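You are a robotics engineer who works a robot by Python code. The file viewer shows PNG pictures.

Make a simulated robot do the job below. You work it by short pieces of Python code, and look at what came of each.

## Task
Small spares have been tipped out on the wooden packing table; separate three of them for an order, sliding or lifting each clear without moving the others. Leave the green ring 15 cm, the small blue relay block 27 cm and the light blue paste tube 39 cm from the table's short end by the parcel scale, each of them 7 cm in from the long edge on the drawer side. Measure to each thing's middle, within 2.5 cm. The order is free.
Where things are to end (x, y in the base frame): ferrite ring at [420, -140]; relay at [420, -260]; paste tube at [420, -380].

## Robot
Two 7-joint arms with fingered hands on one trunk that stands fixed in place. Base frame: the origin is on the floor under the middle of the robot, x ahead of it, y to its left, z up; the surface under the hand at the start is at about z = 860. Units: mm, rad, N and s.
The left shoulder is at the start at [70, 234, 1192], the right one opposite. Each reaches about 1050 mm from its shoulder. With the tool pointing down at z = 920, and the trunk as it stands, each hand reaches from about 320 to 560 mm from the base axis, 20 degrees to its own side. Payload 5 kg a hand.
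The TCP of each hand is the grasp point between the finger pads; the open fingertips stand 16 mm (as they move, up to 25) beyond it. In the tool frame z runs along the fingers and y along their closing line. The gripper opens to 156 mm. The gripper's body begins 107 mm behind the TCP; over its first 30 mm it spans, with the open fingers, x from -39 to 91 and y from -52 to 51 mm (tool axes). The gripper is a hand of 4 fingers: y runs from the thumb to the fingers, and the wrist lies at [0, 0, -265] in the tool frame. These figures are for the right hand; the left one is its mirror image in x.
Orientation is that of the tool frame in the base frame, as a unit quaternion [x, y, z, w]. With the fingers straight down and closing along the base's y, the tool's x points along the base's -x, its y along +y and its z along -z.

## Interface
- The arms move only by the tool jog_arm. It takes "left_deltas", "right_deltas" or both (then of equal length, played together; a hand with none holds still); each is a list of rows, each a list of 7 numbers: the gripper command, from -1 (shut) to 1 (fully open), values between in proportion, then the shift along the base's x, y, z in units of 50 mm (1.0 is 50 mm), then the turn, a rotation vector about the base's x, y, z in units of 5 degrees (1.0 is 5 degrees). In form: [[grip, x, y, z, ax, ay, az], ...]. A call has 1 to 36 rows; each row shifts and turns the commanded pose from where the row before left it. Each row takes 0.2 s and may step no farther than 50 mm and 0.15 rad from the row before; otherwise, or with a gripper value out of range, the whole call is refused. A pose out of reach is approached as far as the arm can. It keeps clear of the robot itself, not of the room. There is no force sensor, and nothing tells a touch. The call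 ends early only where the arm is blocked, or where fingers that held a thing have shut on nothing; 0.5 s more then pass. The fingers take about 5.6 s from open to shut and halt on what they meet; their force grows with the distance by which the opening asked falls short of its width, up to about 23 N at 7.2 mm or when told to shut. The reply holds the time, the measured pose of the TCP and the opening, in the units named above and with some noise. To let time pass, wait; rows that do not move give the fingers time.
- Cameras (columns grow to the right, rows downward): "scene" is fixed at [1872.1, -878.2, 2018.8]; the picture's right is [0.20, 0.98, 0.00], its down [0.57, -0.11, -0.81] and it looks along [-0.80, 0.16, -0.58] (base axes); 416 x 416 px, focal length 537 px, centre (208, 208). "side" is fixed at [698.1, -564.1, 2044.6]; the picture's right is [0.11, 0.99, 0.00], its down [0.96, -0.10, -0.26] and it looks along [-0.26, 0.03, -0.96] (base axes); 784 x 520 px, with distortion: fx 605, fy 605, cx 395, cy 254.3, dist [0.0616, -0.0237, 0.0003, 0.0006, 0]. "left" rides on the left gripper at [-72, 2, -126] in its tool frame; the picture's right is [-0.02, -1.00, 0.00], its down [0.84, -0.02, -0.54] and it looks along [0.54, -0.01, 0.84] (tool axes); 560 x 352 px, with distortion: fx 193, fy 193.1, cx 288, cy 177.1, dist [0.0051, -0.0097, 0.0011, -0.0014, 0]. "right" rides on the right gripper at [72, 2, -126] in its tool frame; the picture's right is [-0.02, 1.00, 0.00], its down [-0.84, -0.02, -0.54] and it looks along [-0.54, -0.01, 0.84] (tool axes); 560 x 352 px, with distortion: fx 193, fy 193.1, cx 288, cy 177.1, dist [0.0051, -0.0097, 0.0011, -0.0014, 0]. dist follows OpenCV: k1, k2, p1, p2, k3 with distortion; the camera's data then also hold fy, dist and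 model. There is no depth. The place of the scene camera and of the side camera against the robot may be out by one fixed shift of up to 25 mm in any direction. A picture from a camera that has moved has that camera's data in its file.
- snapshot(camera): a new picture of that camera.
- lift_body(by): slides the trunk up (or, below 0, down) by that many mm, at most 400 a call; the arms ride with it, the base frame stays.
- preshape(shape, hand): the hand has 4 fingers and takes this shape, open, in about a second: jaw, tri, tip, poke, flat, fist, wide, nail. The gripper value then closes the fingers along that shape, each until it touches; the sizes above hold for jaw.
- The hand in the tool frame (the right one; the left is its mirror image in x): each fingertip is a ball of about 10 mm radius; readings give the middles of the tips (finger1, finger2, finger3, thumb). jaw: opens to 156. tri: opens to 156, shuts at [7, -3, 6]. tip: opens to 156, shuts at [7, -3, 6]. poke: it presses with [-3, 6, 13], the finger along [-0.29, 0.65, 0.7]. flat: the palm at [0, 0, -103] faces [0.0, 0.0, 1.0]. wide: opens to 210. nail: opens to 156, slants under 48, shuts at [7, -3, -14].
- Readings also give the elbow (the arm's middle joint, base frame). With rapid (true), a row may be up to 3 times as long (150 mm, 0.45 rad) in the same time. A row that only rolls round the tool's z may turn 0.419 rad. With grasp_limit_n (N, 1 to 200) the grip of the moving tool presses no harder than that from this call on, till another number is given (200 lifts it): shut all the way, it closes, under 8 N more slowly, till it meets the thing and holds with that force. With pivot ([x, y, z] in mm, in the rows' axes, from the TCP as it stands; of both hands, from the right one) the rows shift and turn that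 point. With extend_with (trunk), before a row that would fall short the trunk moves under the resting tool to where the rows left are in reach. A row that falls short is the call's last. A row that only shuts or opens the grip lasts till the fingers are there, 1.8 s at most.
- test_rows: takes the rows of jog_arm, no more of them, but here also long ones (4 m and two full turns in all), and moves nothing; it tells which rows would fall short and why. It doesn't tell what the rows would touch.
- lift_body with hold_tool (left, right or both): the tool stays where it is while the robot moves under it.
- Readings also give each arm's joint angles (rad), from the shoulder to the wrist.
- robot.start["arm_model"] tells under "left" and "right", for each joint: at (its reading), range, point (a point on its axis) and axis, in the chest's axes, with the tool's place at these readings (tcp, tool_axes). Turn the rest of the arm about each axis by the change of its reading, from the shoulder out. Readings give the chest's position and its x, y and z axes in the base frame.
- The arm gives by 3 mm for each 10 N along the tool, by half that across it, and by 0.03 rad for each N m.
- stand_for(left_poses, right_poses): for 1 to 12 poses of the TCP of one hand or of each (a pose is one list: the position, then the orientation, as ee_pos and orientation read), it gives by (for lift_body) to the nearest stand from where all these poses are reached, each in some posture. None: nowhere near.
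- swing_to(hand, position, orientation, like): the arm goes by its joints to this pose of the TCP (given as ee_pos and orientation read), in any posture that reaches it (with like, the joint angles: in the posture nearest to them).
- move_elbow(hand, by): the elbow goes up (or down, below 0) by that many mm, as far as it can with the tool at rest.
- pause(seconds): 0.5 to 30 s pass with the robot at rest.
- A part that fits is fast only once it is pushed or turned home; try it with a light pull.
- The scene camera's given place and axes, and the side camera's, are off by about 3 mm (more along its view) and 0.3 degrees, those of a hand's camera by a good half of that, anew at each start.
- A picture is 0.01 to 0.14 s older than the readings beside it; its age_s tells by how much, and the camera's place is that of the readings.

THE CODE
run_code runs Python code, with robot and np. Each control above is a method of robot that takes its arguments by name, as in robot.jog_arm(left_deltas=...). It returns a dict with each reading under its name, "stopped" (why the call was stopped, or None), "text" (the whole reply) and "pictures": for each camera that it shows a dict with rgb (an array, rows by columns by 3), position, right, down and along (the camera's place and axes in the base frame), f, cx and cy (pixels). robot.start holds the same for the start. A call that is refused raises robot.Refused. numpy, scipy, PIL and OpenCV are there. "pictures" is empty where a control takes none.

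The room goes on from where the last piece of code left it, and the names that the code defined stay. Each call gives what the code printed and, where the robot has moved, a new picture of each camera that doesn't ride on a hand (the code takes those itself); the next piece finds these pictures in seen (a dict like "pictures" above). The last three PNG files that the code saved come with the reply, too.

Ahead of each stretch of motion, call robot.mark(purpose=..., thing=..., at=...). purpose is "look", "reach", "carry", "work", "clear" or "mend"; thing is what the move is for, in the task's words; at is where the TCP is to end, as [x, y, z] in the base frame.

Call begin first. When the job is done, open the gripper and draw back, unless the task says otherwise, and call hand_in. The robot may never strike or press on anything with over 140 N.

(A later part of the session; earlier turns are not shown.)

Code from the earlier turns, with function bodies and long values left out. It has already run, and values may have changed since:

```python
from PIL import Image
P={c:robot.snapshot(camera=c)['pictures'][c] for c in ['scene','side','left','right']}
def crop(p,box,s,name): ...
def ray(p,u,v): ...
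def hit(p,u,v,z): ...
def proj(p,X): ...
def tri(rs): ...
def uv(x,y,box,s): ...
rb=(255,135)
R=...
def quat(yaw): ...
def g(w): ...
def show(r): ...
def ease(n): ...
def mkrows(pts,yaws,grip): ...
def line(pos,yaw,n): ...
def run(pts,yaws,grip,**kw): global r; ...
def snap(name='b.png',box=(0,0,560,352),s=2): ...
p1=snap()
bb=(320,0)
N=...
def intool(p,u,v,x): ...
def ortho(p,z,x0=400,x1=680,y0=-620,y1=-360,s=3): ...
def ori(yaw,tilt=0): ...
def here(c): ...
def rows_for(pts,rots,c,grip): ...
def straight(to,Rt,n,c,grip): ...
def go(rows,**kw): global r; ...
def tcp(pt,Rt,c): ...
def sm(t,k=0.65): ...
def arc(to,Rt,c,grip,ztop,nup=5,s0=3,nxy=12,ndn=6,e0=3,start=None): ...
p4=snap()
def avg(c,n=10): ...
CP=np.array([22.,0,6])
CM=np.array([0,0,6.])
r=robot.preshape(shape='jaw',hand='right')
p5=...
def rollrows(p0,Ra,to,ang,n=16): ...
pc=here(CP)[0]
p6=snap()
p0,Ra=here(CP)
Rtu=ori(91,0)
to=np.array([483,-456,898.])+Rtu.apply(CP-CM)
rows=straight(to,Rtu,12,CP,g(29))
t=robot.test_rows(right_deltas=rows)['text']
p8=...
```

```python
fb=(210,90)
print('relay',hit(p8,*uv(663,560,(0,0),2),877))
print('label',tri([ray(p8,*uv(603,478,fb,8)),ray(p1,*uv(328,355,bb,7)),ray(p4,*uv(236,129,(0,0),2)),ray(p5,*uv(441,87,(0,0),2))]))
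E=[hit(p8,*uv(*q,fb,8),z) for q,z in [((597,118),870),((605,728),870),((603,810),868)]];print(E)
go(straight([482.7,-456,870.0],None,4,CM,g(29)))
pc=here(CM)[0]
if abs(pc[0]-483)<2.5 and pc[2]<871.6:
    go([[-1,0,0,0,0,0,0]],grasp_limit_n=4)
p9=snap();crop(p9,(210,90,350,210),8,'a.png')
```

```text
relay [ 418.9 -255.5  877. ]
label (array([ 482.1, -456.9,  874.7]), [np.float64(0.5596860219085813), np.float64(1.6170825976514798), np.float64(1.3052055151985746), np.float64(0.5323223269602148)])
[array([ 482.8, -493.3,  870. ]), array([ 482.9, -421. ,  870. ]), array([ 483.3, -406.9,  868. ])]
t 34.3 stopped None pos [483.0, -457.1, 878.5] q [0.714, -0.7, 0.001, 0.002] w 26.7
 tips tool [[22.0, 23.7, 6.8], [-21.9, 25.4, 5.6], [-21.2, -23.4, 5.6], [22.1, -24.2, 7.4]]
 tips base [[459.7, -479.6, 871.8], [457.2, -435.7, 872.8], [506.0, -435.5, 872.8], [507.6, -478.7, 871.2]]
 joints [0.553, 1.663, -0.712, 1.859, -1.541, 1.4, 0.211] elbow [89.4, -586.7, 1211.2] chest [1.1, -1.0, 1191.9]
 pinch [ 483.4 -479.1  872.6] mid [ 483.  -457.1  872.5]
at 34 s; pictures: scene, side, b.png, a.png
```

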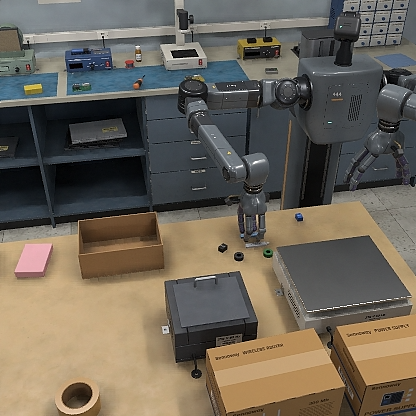

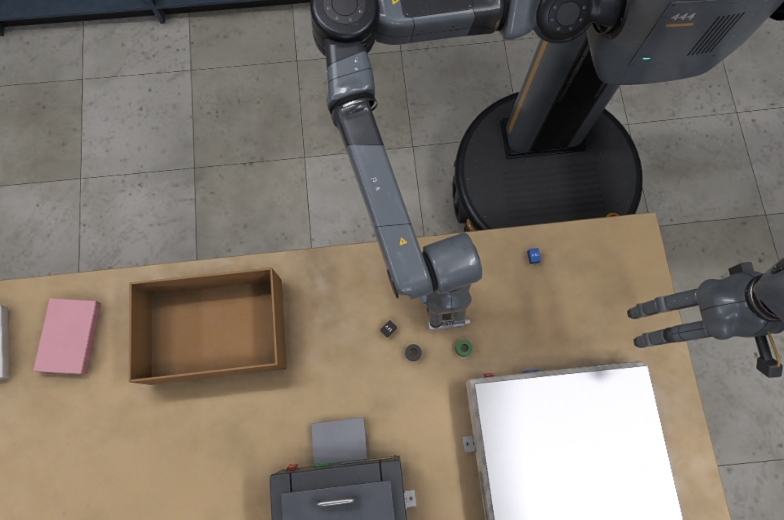

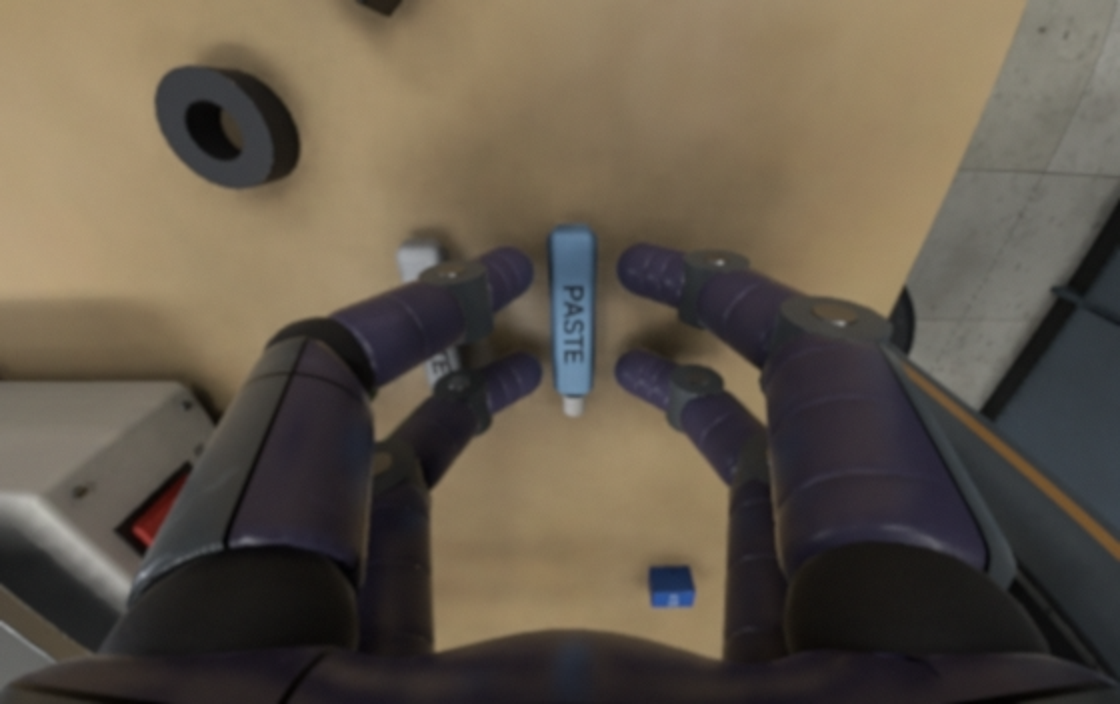

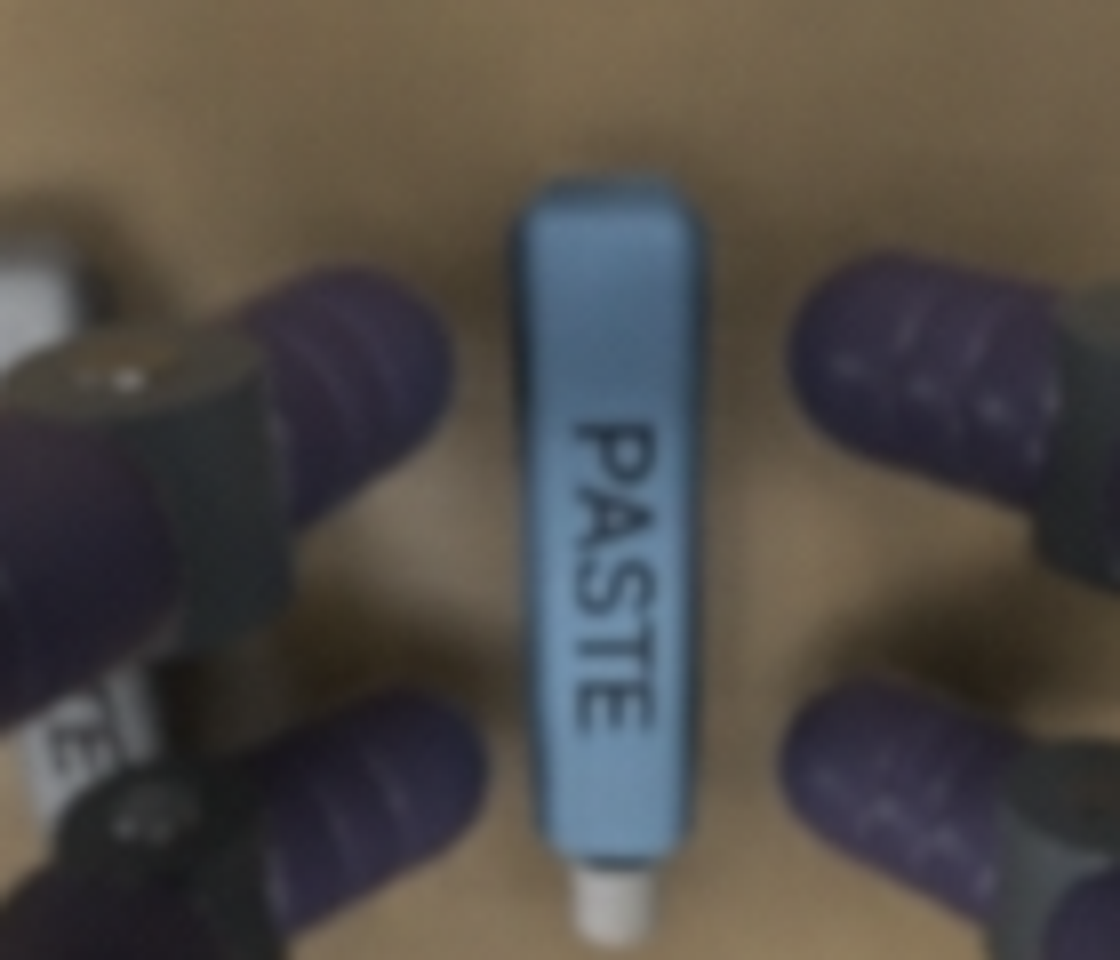

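```python
go([[g(29),0,0,-2.0/50,0,0,0],[-1,0,0,0,0,0,0]],grasp_limit_n=5)
p9=snap();crop(p9,(210,90,350,210),8,'a.png')
E=[hit(p9,*uv(*q,fb,8),z) for q,z in [((610,195),872),((612,945),869)]];print(E)
```

```text
t 35.6 stopped None pos [483.0, -457.2, 878.1] q [0.714, -0.7, 0.002, 0.002] w 12.7
 tips tool [[21.4, 18.2, 5.3], [-21.3, 17.2, 6.3], [-21.2, -15.9, 6.9], [21.8, -14.5, 6.4]]
 tips base [[465.2, -479.0, 872.9], [465.4, -436.3, 871.7], [498.5, -435.7, 871.1], [497.9, -478.7, 871.8]]
 joints [0.552, 1.665, -0.712, 1.861, -1.545, 1.398, 0.213] elbow [89.4, -586.7, 1211.2] chest [0.8, -0.7, 1191.8]
 pinch [ 483.4 -479.2  872.2] mid [ 483.  -457.2  872.1]
[array([ 481.4, -494.2,  872. ]), array([ 482. , -408.4,  869. ])]
at 36 s; pictures: scene, side, b.png, a.png
```

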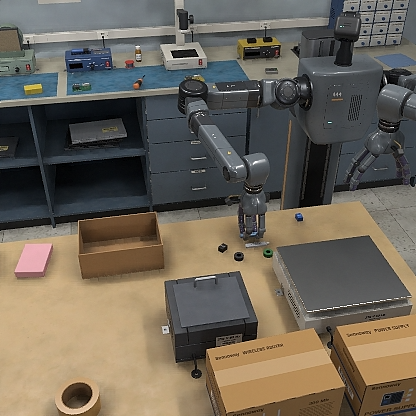

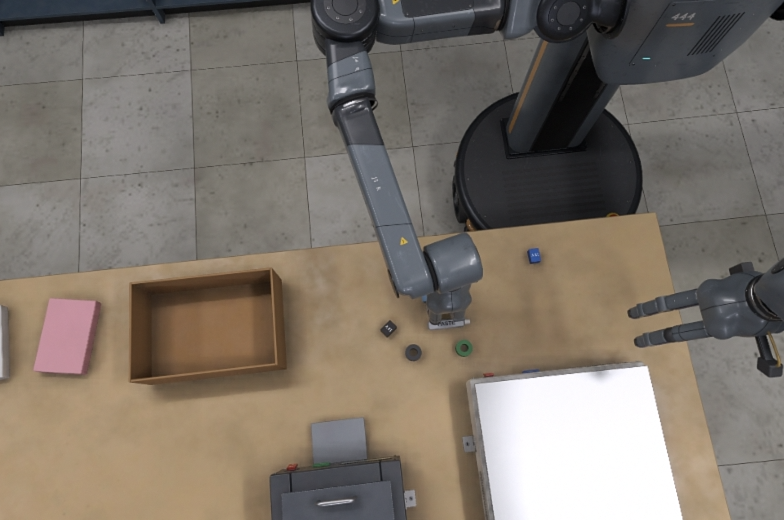

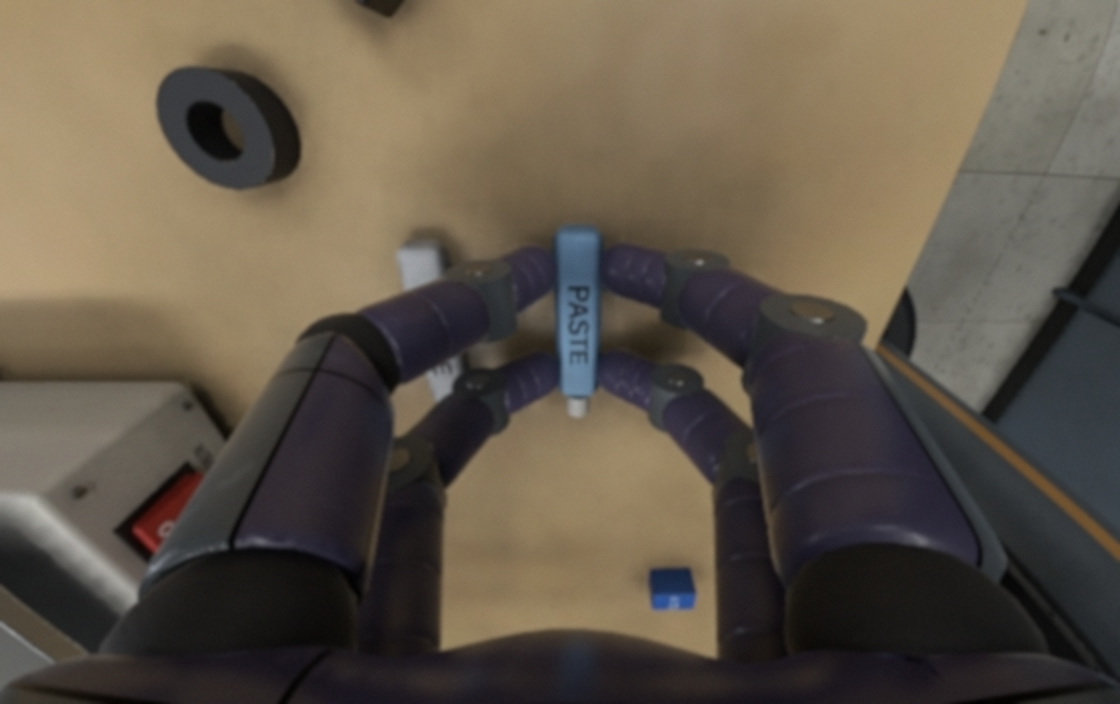

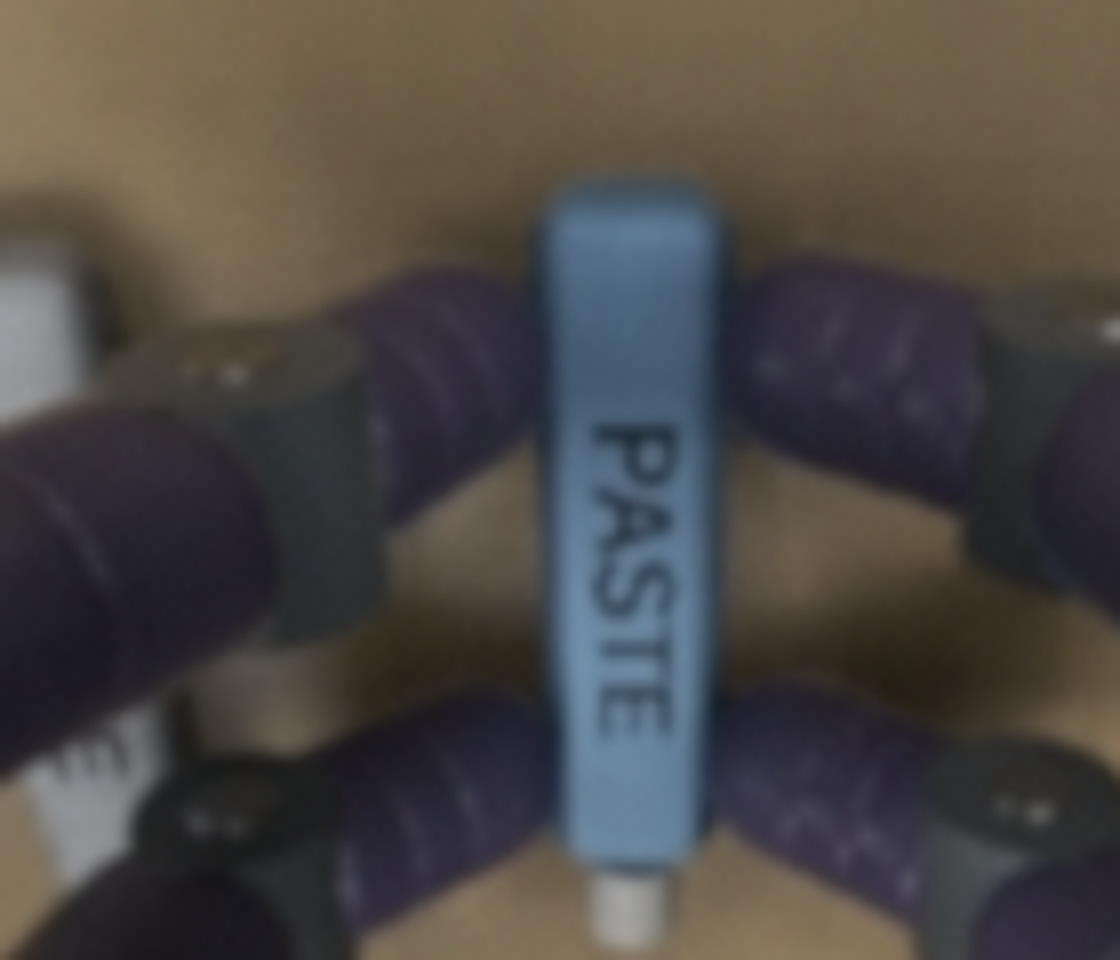

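```python
p0,Ra=here(CM)
to=p0+[-61.7,74.5,0]
robot.mark(purpose='carry',thing='light blue paste tube',at=tcp(to,Ra,CM))
rows=[[-1,0,0,4/50,0,0,0]]+straight(to,None,8,CM,-1)
go(rows)
p10=snap();crop(p10,(210,90,350,210),8,'a.png')
```

```text
t 37.8 stopped None pos [419.0, -383.9, 879.4] q [0.714, -0.7, -0.001, 0.003] w 12.3
 tips tool [[21.9, 17.8, 6.6], [-21.3, 17.2, 6.3], [-21.2, -15.9, 6.9], [21.8, -14.5, 6.4]]
 tips base [[401.6, -406.2, 873.0], [401.3, -363.0, 873.1], [434.4, -362.4, 872.4], [433.9, -405.4, 873.0]]
 joints [0.59, 1.78, -0.787, 2.133, -1.522, 1.326, 0.401] elbow [60.4, -581.5, 1246.9] chest [-0.9, -0.2, 1192.0]
 pinch [ 419.4 -405.9  873.5] mid [ 419.  -383.9  873.4]
at 38 s; pictures: scene, side, b.png, a.png
```

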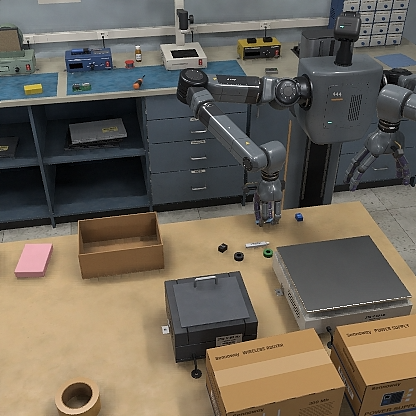

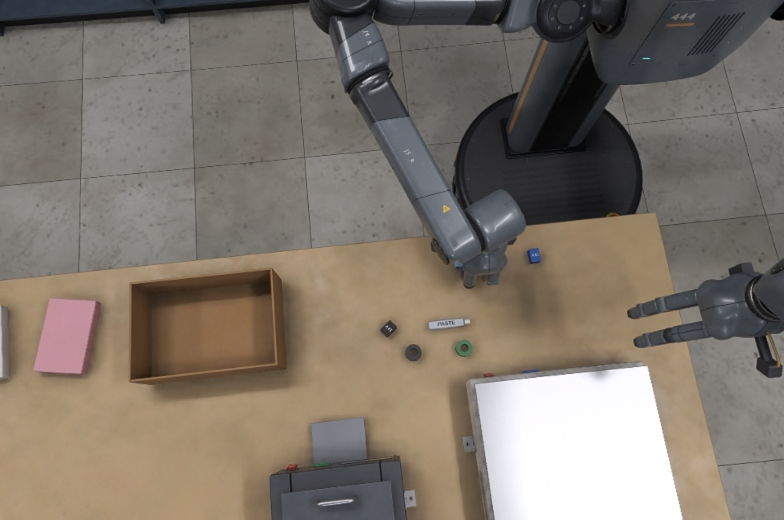

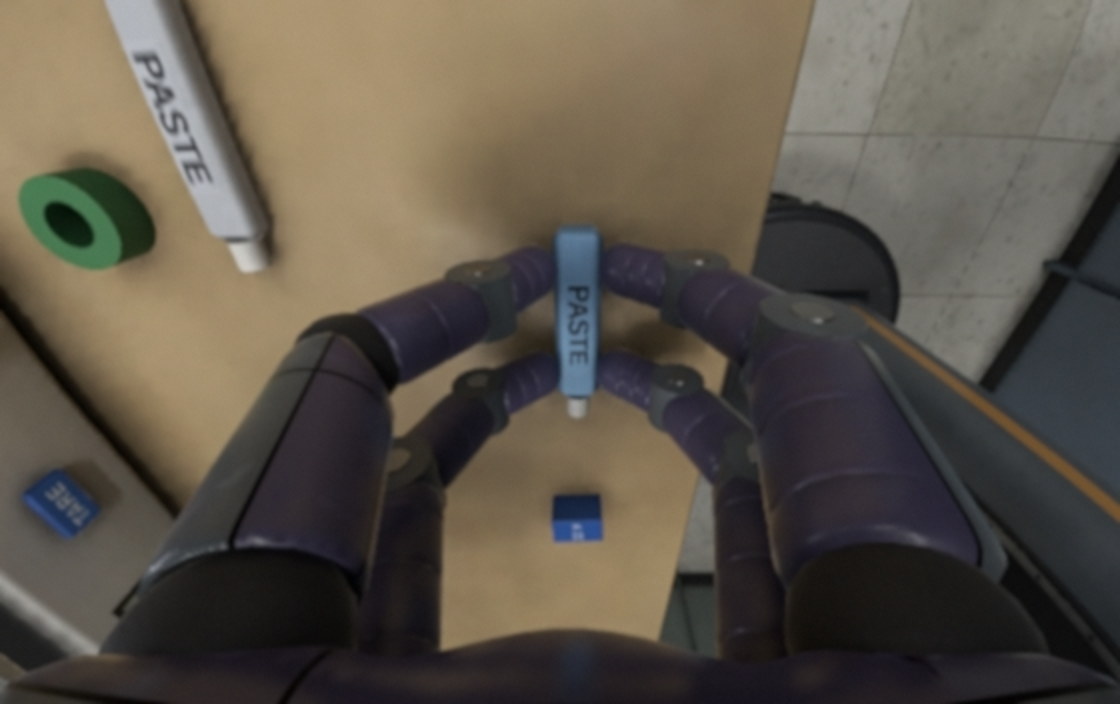

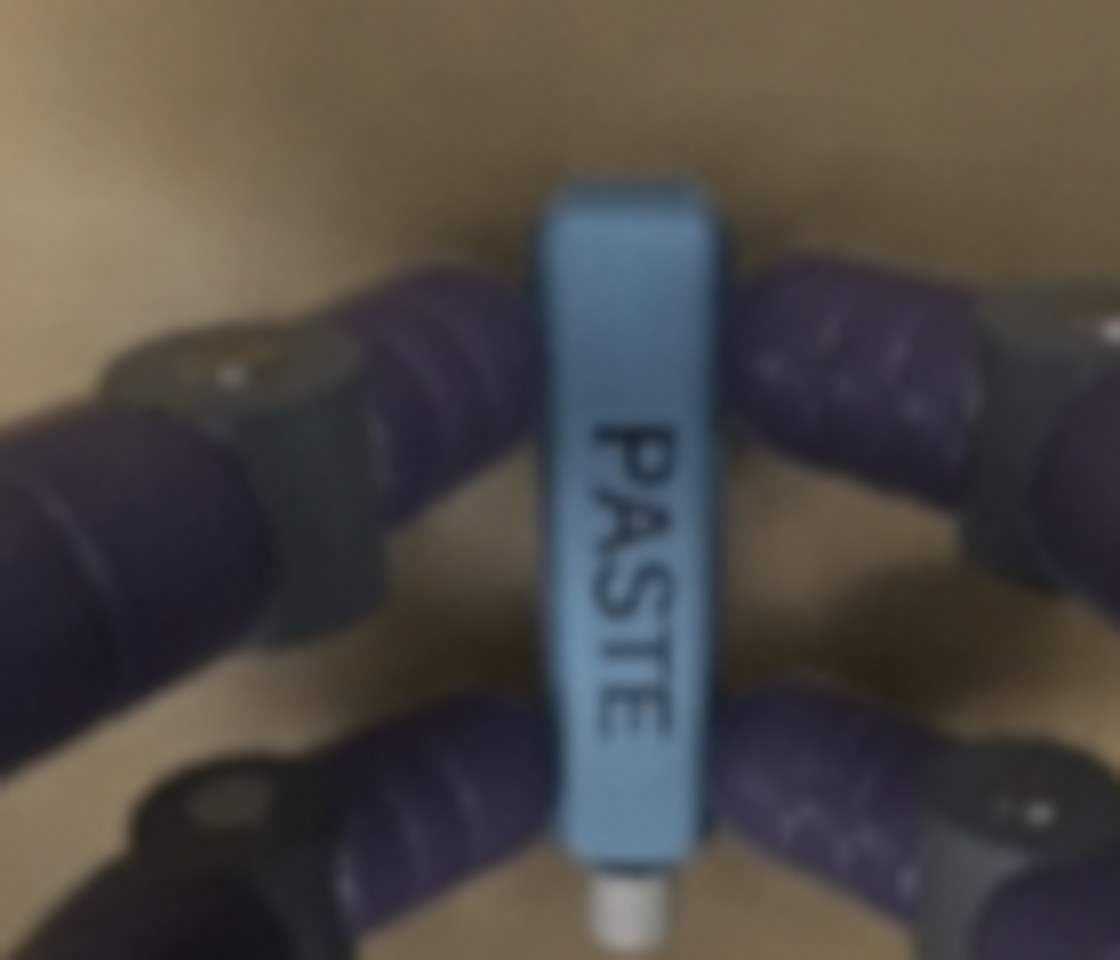

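```python
X,e=tri([ray(p1,*N['ring']),ray(p5,*uv(177,189,(0,0),2)),ray(p6,*uv(101,203,(0,0),2)),ray(p10,*uv(69,224,(0,0),2)),ray(P['left'],*uv(907,227,(0,0),2)),ray(P['right'],*uv(*R['ring'],rb,8))]);print('ring',X,np.round(e,1))
p0,Ra=here(CM)
robot.mark(purpose='clear',thing='light blue paste tube',at=tcp(p0,Ra,CM))
go([[g(26),0,0,0,0,0,0]])
Rr=ori(0,0)
robot.mark(purpose='reach',thing='green ring',at=tcp([589,-423,872.7],Rr,CM))
rows=arc([588,-423,902],Rr,CM,g(26),905,nup=3,s0=2,nxy=15,ndn=3,e0=0)
t=robot.test_rows(right_deltas=rows)['text'];print(t)
if t.startswith('every') and r['right_gripper_width']>22:
    go(rows);p11=snap();crop(p11,(210,90,350,210),8,'a.png')
```

```text
ring [ 590.7 -423.1  871.9] [2.4 1.5 2.2 0.6 1.3 1.9]
t 38.8 stopped None pos [419.4, -384.1, 879.2] q [0.714, -0.7, -0.001, 0.003] w 25.1
 tips tool [[22.4, 23.1, 6.7], [-22.1, 23.2, 6.9], [-22.2, -22.0, 5.7], [22.6, -21.4, 6.7]]
 tips base [[396.7, -407.0, 872.7], [395.7, -362.5, 872.4], [440.9, -361.5, 873.3], [441.2, -406.3, 872.4]]
 joints [0.59, 1.778, -0.787, 2.131, -1.52, 1.326, 0.4] elbow [60.4, -581.5, 1246.9] chest [-0.8, -0.2, 1192.0]
 pinch [ 419.8 -406.1  873.3] mid [ 419.4 -384.1  873.2]
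every row is in reach
right fingertips at the last pose, as now bent (base frame): [[568.0, -399.0, 900.0], [612.0, -399.0, 901.0], [612.0, -444.0, 902.0], [568.0, -444.0, 900.0]]
t 42.5 stopped None pos [589.6, -423.0, 908.5] q [0.0, 1.0, 0.0, -0.001] w 25.2
 tips tool [[22.4, 23.1, 6.7], [-22.1, 23.2, 6.9], [-22.2, -22.0, 5.7], [22.6, -21.4, 6.7]]
 tips base [[567.2, -399.9, 901.8], [611.7, -399.8, 901.6], [611.8, -445.0, 902.8], [567.0, -444.4, 901.8]]
 joints [0.775, 1.196, -0.628, 1.581, -1.838, 1.752, 1.801] elbow [191.1, -553.1, 1103.8] chest [-0.7, -0.2, 1192.0]
 pinch [ 567.6 -423.   902.5] mid [ 589.6 -423.   902.5]
at 43 s; pictures: scene, side, b.png, a.png
```

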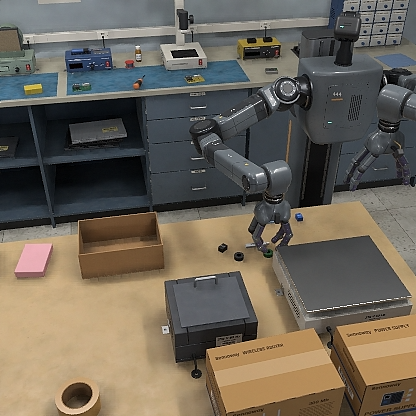

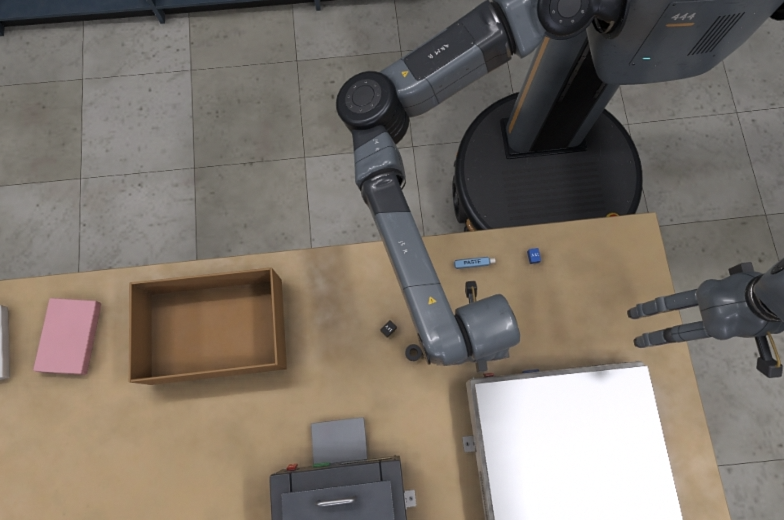

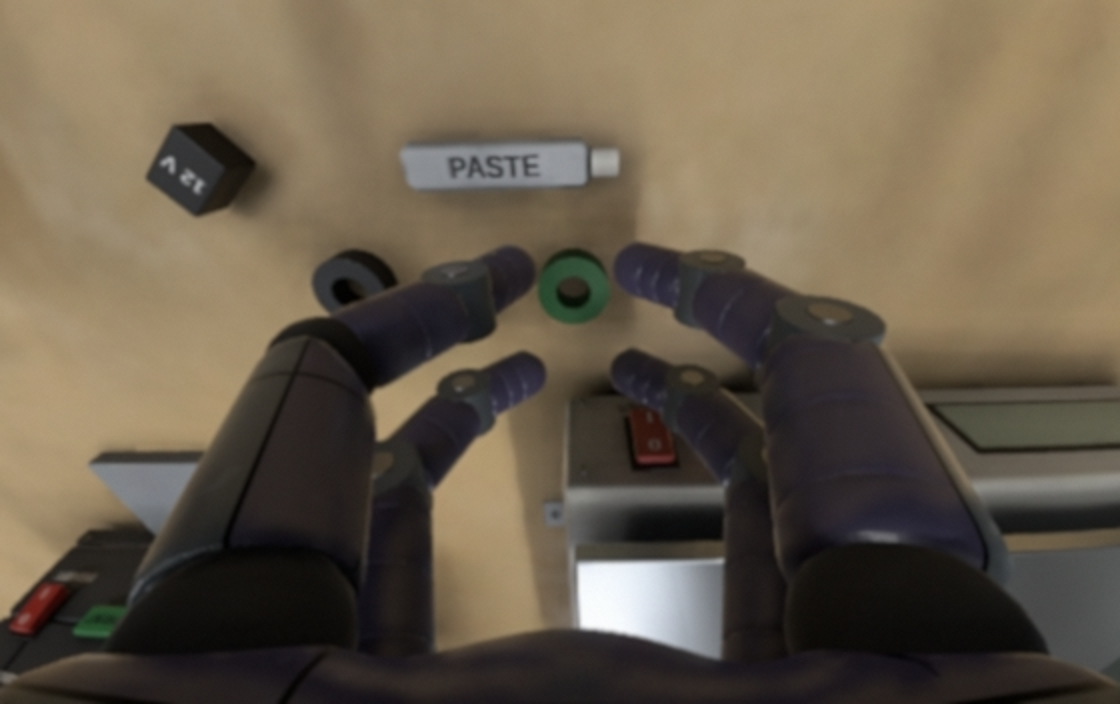

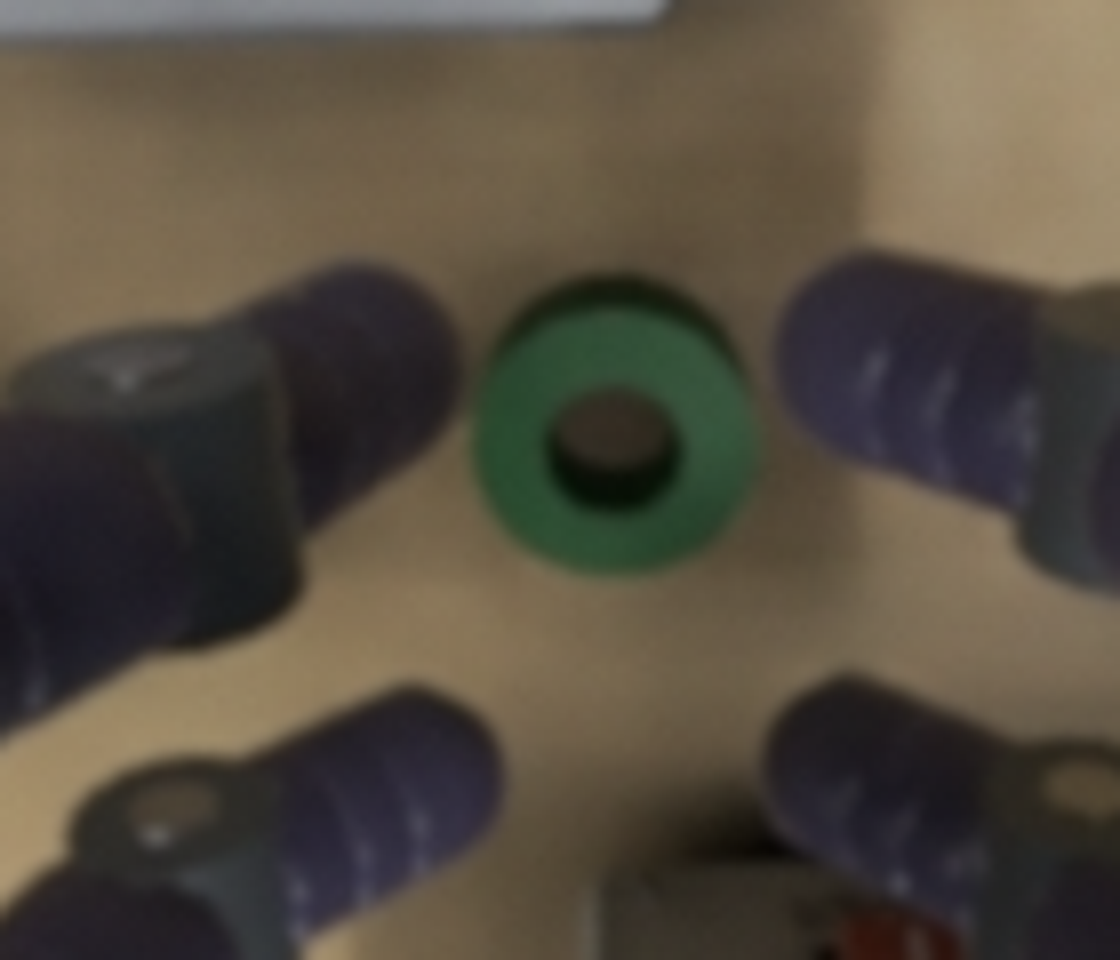

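```python
c=uv(615,449,fb,8)
print('ring',tri([ray(p11,*c),ray(p1,*N['ring']),ray(p6,*uv(101,203,(0,0),2)),ray(p10,*uv(69,224,(0,0),2))]))
for z in (873,875):print([hit(p11,*uv(*q,fb,8),z) for q in [(615,449),(473,440),(760,440),(615,305),(615,577)]])
print('bottom',hit(p11,*uv(615,272,fb,8),860))
print('scale screw',tri([ray(p11,*uv(582,400,(0,0),2)),ray(p5,*uv(37,203,(0,0),2)),ray(p8,*uv(228,371,(0,0),2))]))
print('scale screw2',tri([ray(p11,*uv(585,470,(0,0),2)),ray(p9,*uv(82,491,(0,0),2)),ray(p8,*uv(140,437,(0,0),2))]))
print('plate corner',tri([ray(p11,*uv(579,562,(0,0),2)),ray(p8,*uv(14,502,(0,0),2)),ray(P['right'],353,263)]))
def bez(p0,p1_,p2,n):
    t=np.linspace(0,1,400)[:,None];B=(1-t)**2*p0+2*t*(1-t)*np.array(p1_)+t*t*np.array(p2)
    L=np.r_[0,np.cumsum(np.linalg.norm(np.diff(B,axis=0),axis=1))];s=sm(np.arange(n+1)/n,.8)*L[-1]
    return np.stack([np.interp(s,L,B[:,k]) for k in range(3)],1)
pg=np.array([589,-423,872.7]);pts=bez(pg,[589,-340,872.7],[420,-140,872.7],22)
slide=lambda pts,gr:[[gr,*map(float,d/50),0,0,0] for d in np.diff(pts,axis=0)]
print(robot.test_rows(right_deltas=straight(pg,None,4,CM,g(26))+slide(pts,-1))['text'])
```

```text
ring (array([ 585.1, -424.1,  878.1]), [np.float64(0.7033734449338446), np.float64(0.8879340020752472), np.float64(1.4700275163600047), np.float64(0.9033173384599914)])
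[array([ 587.3, -423.5,  873. ]), array([ 585.9, -439.4,  873. ]), array([ 586.6, -407.3,  873. ]), array([ 570.8, -423.1,  873. ]), array([ 603.6, -424. ,  873. ])]
[array([ 586.5, -423.5,  875. ]), array([ 585. , -439.1,  875. ]), array([ 585.8, -407.4,  875. ]), array([ 570.1, -423. ,  875. ]), array([ 602.5, -423.9,  875. ])]
bottom [ 571.3 -423.1  860. ]
scale screw (array([ 647.1, -421. ,  876.8]), [np.float64(0.4697815622950645), np.float64(0.44492112469265027), np.float64(0.24575068838958797)])
scale screw2 (array([ 650.1, -419.9,  919.9]), [np.float64(0.1658692349957548), np.float64(0.5377159749201398), np.float64(0.37388803417296973)])
plate corner (array([ 661.2, -423.8,  953. ]), [np.float64(1.2726315088315174), np.float64(0.823971899729742), np.float64(2.0187311439272078)])
every row is in reach
right fingertips at the last pose, as now bent (base frame): [[399.0, -116.0, 871.0], [443.0, -116.0, 872.0], [443.0, -161.0, 872.0], [399.0, -161.0, 871.0]]
at 43 s; pictures: scene, side
```

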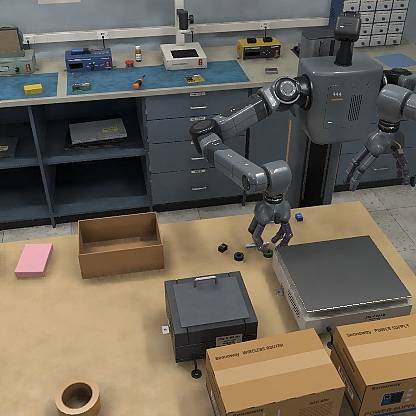

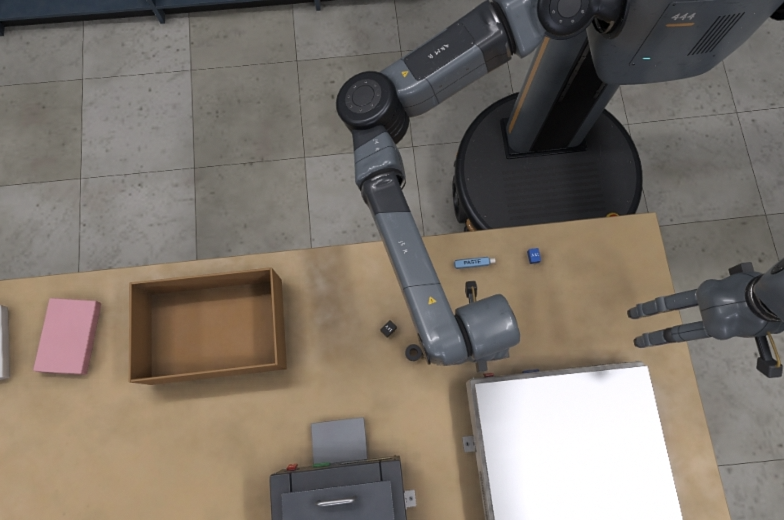

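```python
go(straight([586.5,-423.5,873.0],None,4,CM,g(26)))
pc=here(CM)[0]
if np.linalg.norm(pc[:2]-[586.5,-423.5])<2.5 and pc[2]<874:
    go([[-1,0,0,0,0,0,0]],grasp_limit_n=3)
p12=snap();crop(p12,(210,90,350,210),8,'a.png')
```

```text
t 43.7 stopped None pos [585.7, -424.2, 879.7] q [-0.002, 1.0, 0.0, 0.0] w 25.2
 tips tool [[22.4, 23.1, 6.7], [-22.1, 23.2, 6.9], [-22.2, -22.0, 5.7], [22.6, -21.4, 6.7]]
 tips base [[563.2, -401.2, 873.0], [607.7, -400.9, 872.8], [608.0, -446.1, 874.0], [563.2, -445.7, 873.0]]
 joints [0.724, 1.206, -0.641, 1.587, -1.843, 1.689, 1.799] elbow [187.7, -555.9, 1100.4] chest [-0.7, -0.3, 1192.0]
 pinch [ 563.7 -424.3  873.7] mid [ 585.7 -424.2  873.7]
t 45.2 stopped None pos [585.6, -424.2, 879.9] q [-0.002, 1.0, 0.0, 0.0] w 0.0
 tips tool [[21.9, 8.7, 7.0], [-22.1, 9.0, 6.1], [-22.0, -8.2, 6.0], [22.4, -6.3, 6.9]]
 tips base [[563.7, -415.6, 872.9], [607.7, -415.1, 873.8], [607.6, -432.3, 873.9], [563.2, -430.6, 873.0]]
 joints [0.726, 1.206, -0.641, 1.587, -1.843, 1.689, 1.799] elbow [187.7, -555.9, 1100.4] chest [-0.8, -0.2, 1192.0]
 pinch [ 563.6 -424.3  873.9] mid [ 585.6 -424.2  873.9]
at 45 s; pictures: scene, side, b.png, a.png
```

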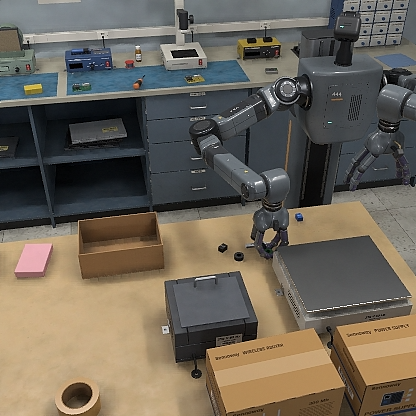

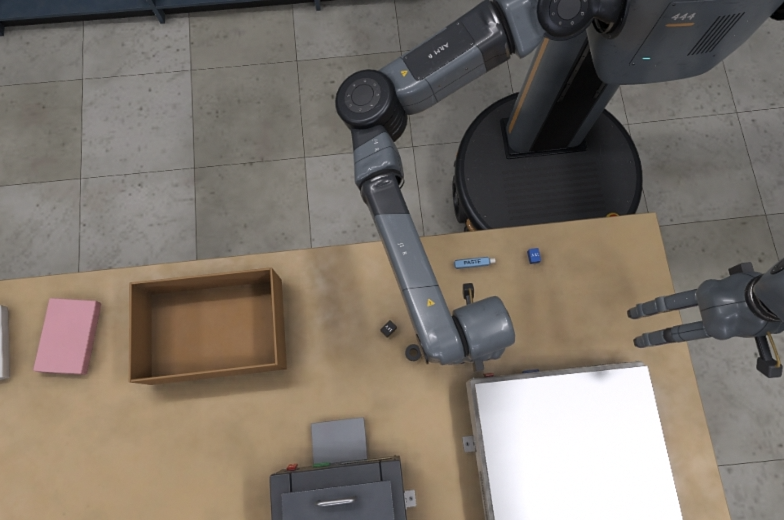

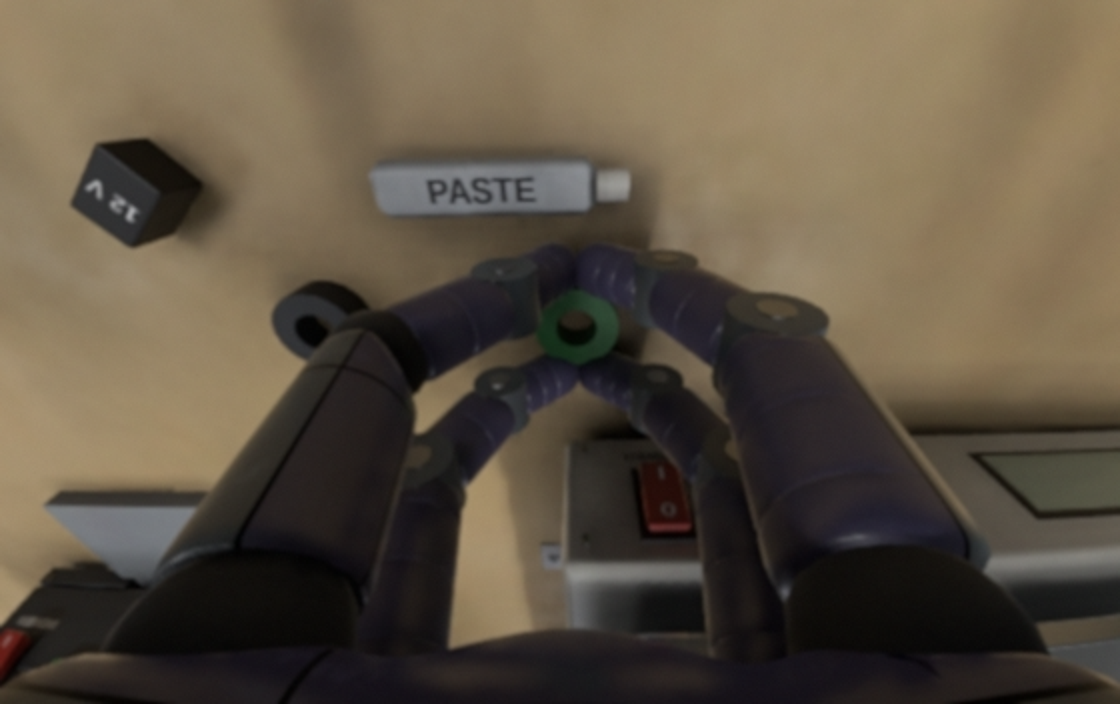

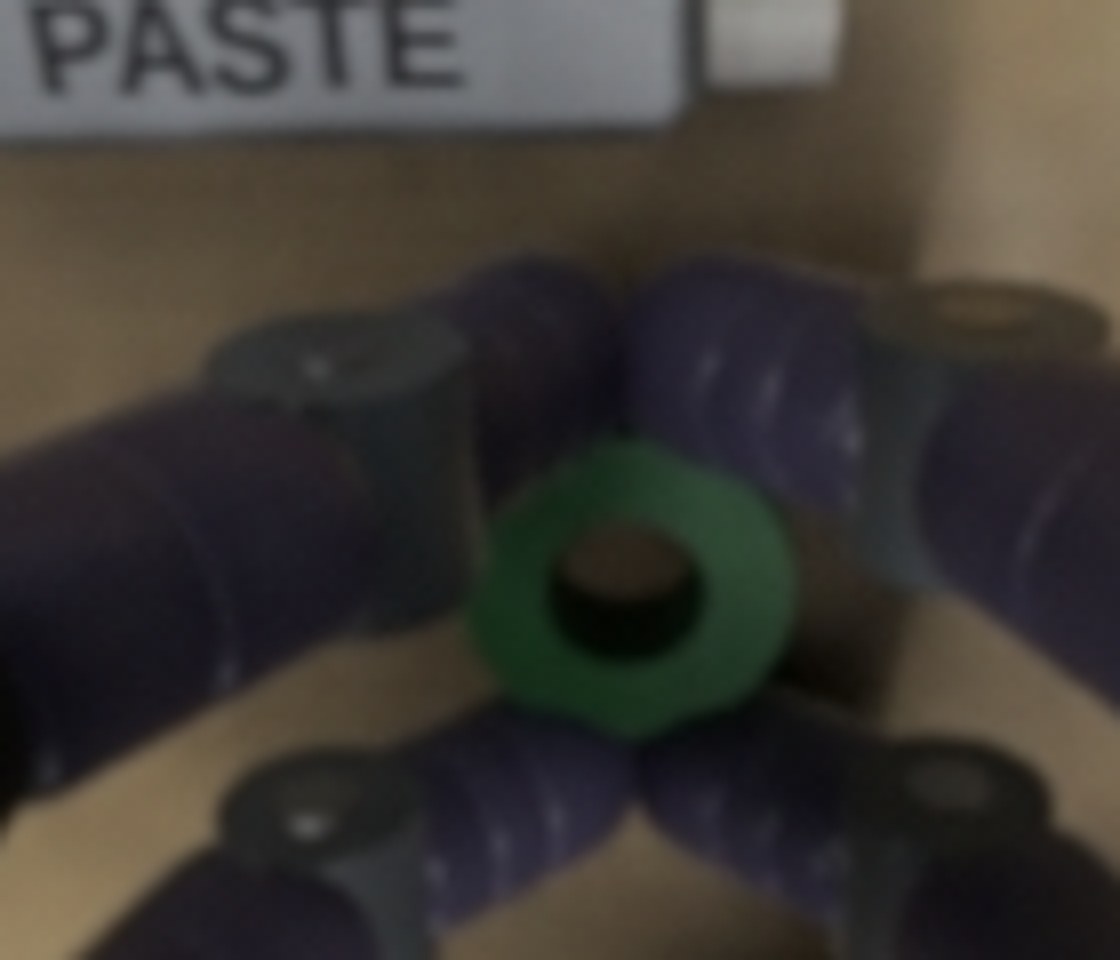

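```python
p0,Ra=here(CM)
to=[420.5,-140.5,p0[2]]
robot.mark(purpose='carry',thing='green ring',at=tcp(to,Ra,CM))
pts=bez(p0,[588,-335,p0[2]],to,22)
rows=slide(pts,-1)
t=robot.test_rows(right_deltas=rows)['text'];print(t)
if t.startswith('every'):
    go(rows);p13=snap();crop(p13,(210,90,350,210),8,'a.png')
```

```text
every row is in reach
right fingertips at the last pose, as now bent (base frame): [[400.0, -130.0, 871.0], [444.0, -130.0, 872.0], [444.0, -147.0, 872.0], [399.0, -146.0, 871.0]]
t 49.9 stopped None pos [421.7, -139.5, 877.2] q [-0.002, 1.0, -0.001, 0.0] w 0.0
 tips tool [[21.7, 7.3, 7.0], [-22.2, 9.3, 5.8], [-22.0, -8.2, 6.0], [22.4, -6.3, 6.9]]
 tips base [[400.0, -132.3, 870.2], [443.9, -130.1, 871.4], [443.7, -147.6, 871.2], [399.3, -145.9, 870.3]]
 joints [0.707, 0.937, -0.785, 2.194, -1.948, 1.861, 2.573] elbow [234.0, -501.1, 1035.6] chest [-0.8, -0.1, 1192.0]
 pinch [ 399.7 -139.6  871.2] mid [ 421.7 -139.5  871.2]
at 50 s; pictures: scene, side, b.png, a.png
```

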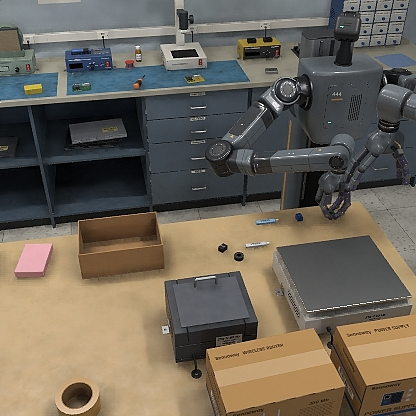

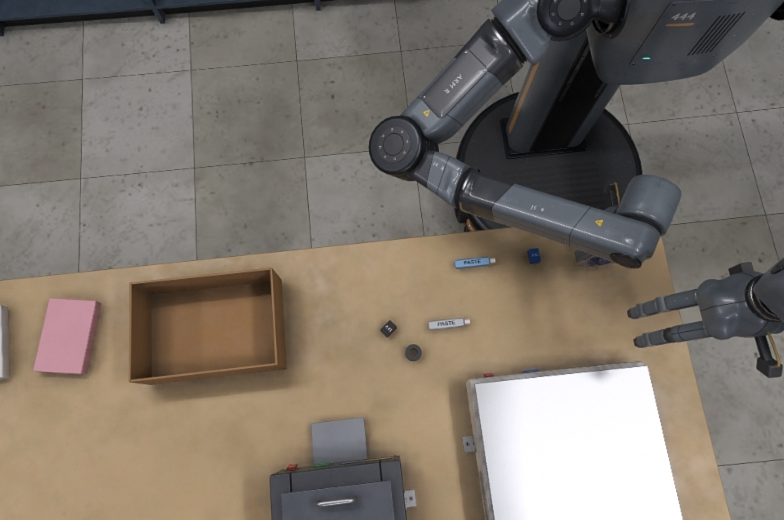

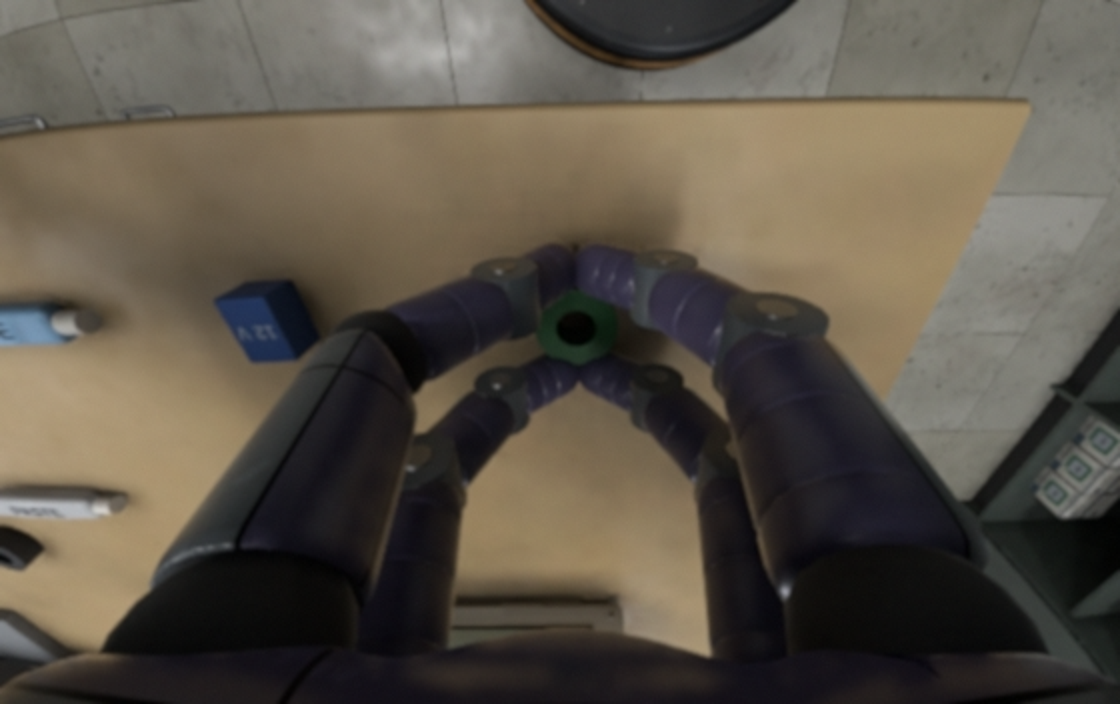

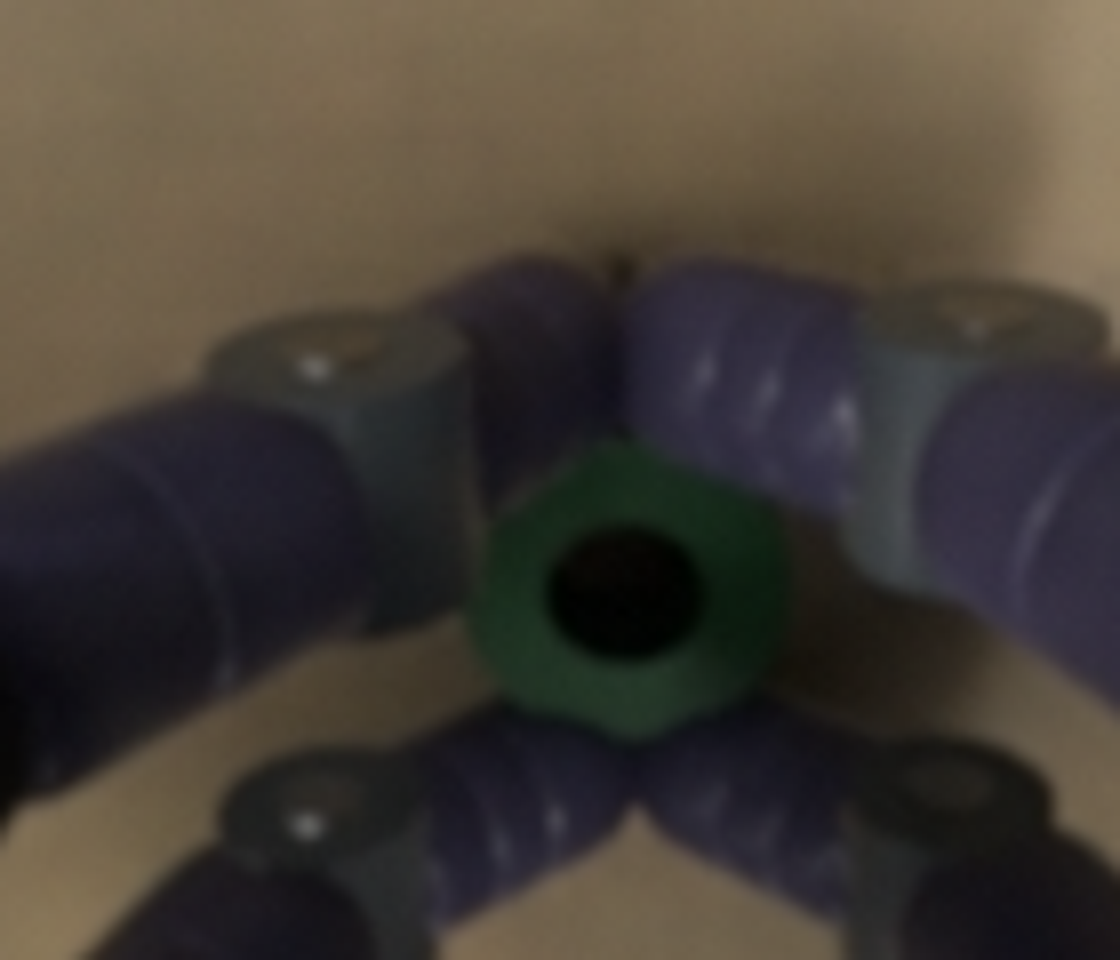

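```python
p0,Ra=here(CM)
to=p0+[0,0,140]
robot.mark(purpose='clear',thing='green ring',at=tcp(to,Ra,CM))
rows=[[g(26),0,0,0,0,0,0]]+straight(to,None,18,CM,1)
t=robot.test_rows(right_deltas=rows)['text'];print(t)
if t.startswith('every'):
    go(rows)
p14=snap()
s14=robot.snapshot(camera='side')['pictures']['side']
bx=(360,195,680,395)
Image.fromarray(np.vstack([np.array(Image.fromarray(p['rgb']).crop(bx).resize((960,600),Image.BICUBIC)) for p in (P['side'],s14)])).save('a.png')
Image.fromarray(ortho(p14,873,x0=330,x1=660,y0=-600,y1=30,s=2)).save('c.png')
```

```text
every row is in reach
right fingertips at the last pose, as now bent (base frame): [[400.0, -131.0, 1011.0], [444.0, -129.0, 1012.0], [444.0, -147.0, 1012.0], [399.0, -146.0, 1011.0]]
t 55.0 stopped None pos [421.9, -140.4, 1019.7] q [-0.002, 1.0, 0.0, 0.0] w 155.5
 tips tool [[22.0, 88.1, 6.3], [-22.7, 86.8, 6.1], [-22.1, -88.3, 5.9], [22.1, -88.5, 6.8]]
 tips base [[399.5, -52.4, 1013.4], [444.3, -53.5, 1013.6], [444.4, -228.6, 1013.8], [400.2, -229.0, 1012.9]]
 joints [1.346, 1.019, -1.1, 2.157, -1.517, 1.869, 2.684] elbow [280.2, -519.8, 1158.7] chest [-1.9, -0.9, 1190.6]
 pinch [ 399.9 -140.5 1013.7] mid [ 421.9 -140.4 1013.7]
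at 55 s; pictures: scene, side, b.png, a.png, c.png
```

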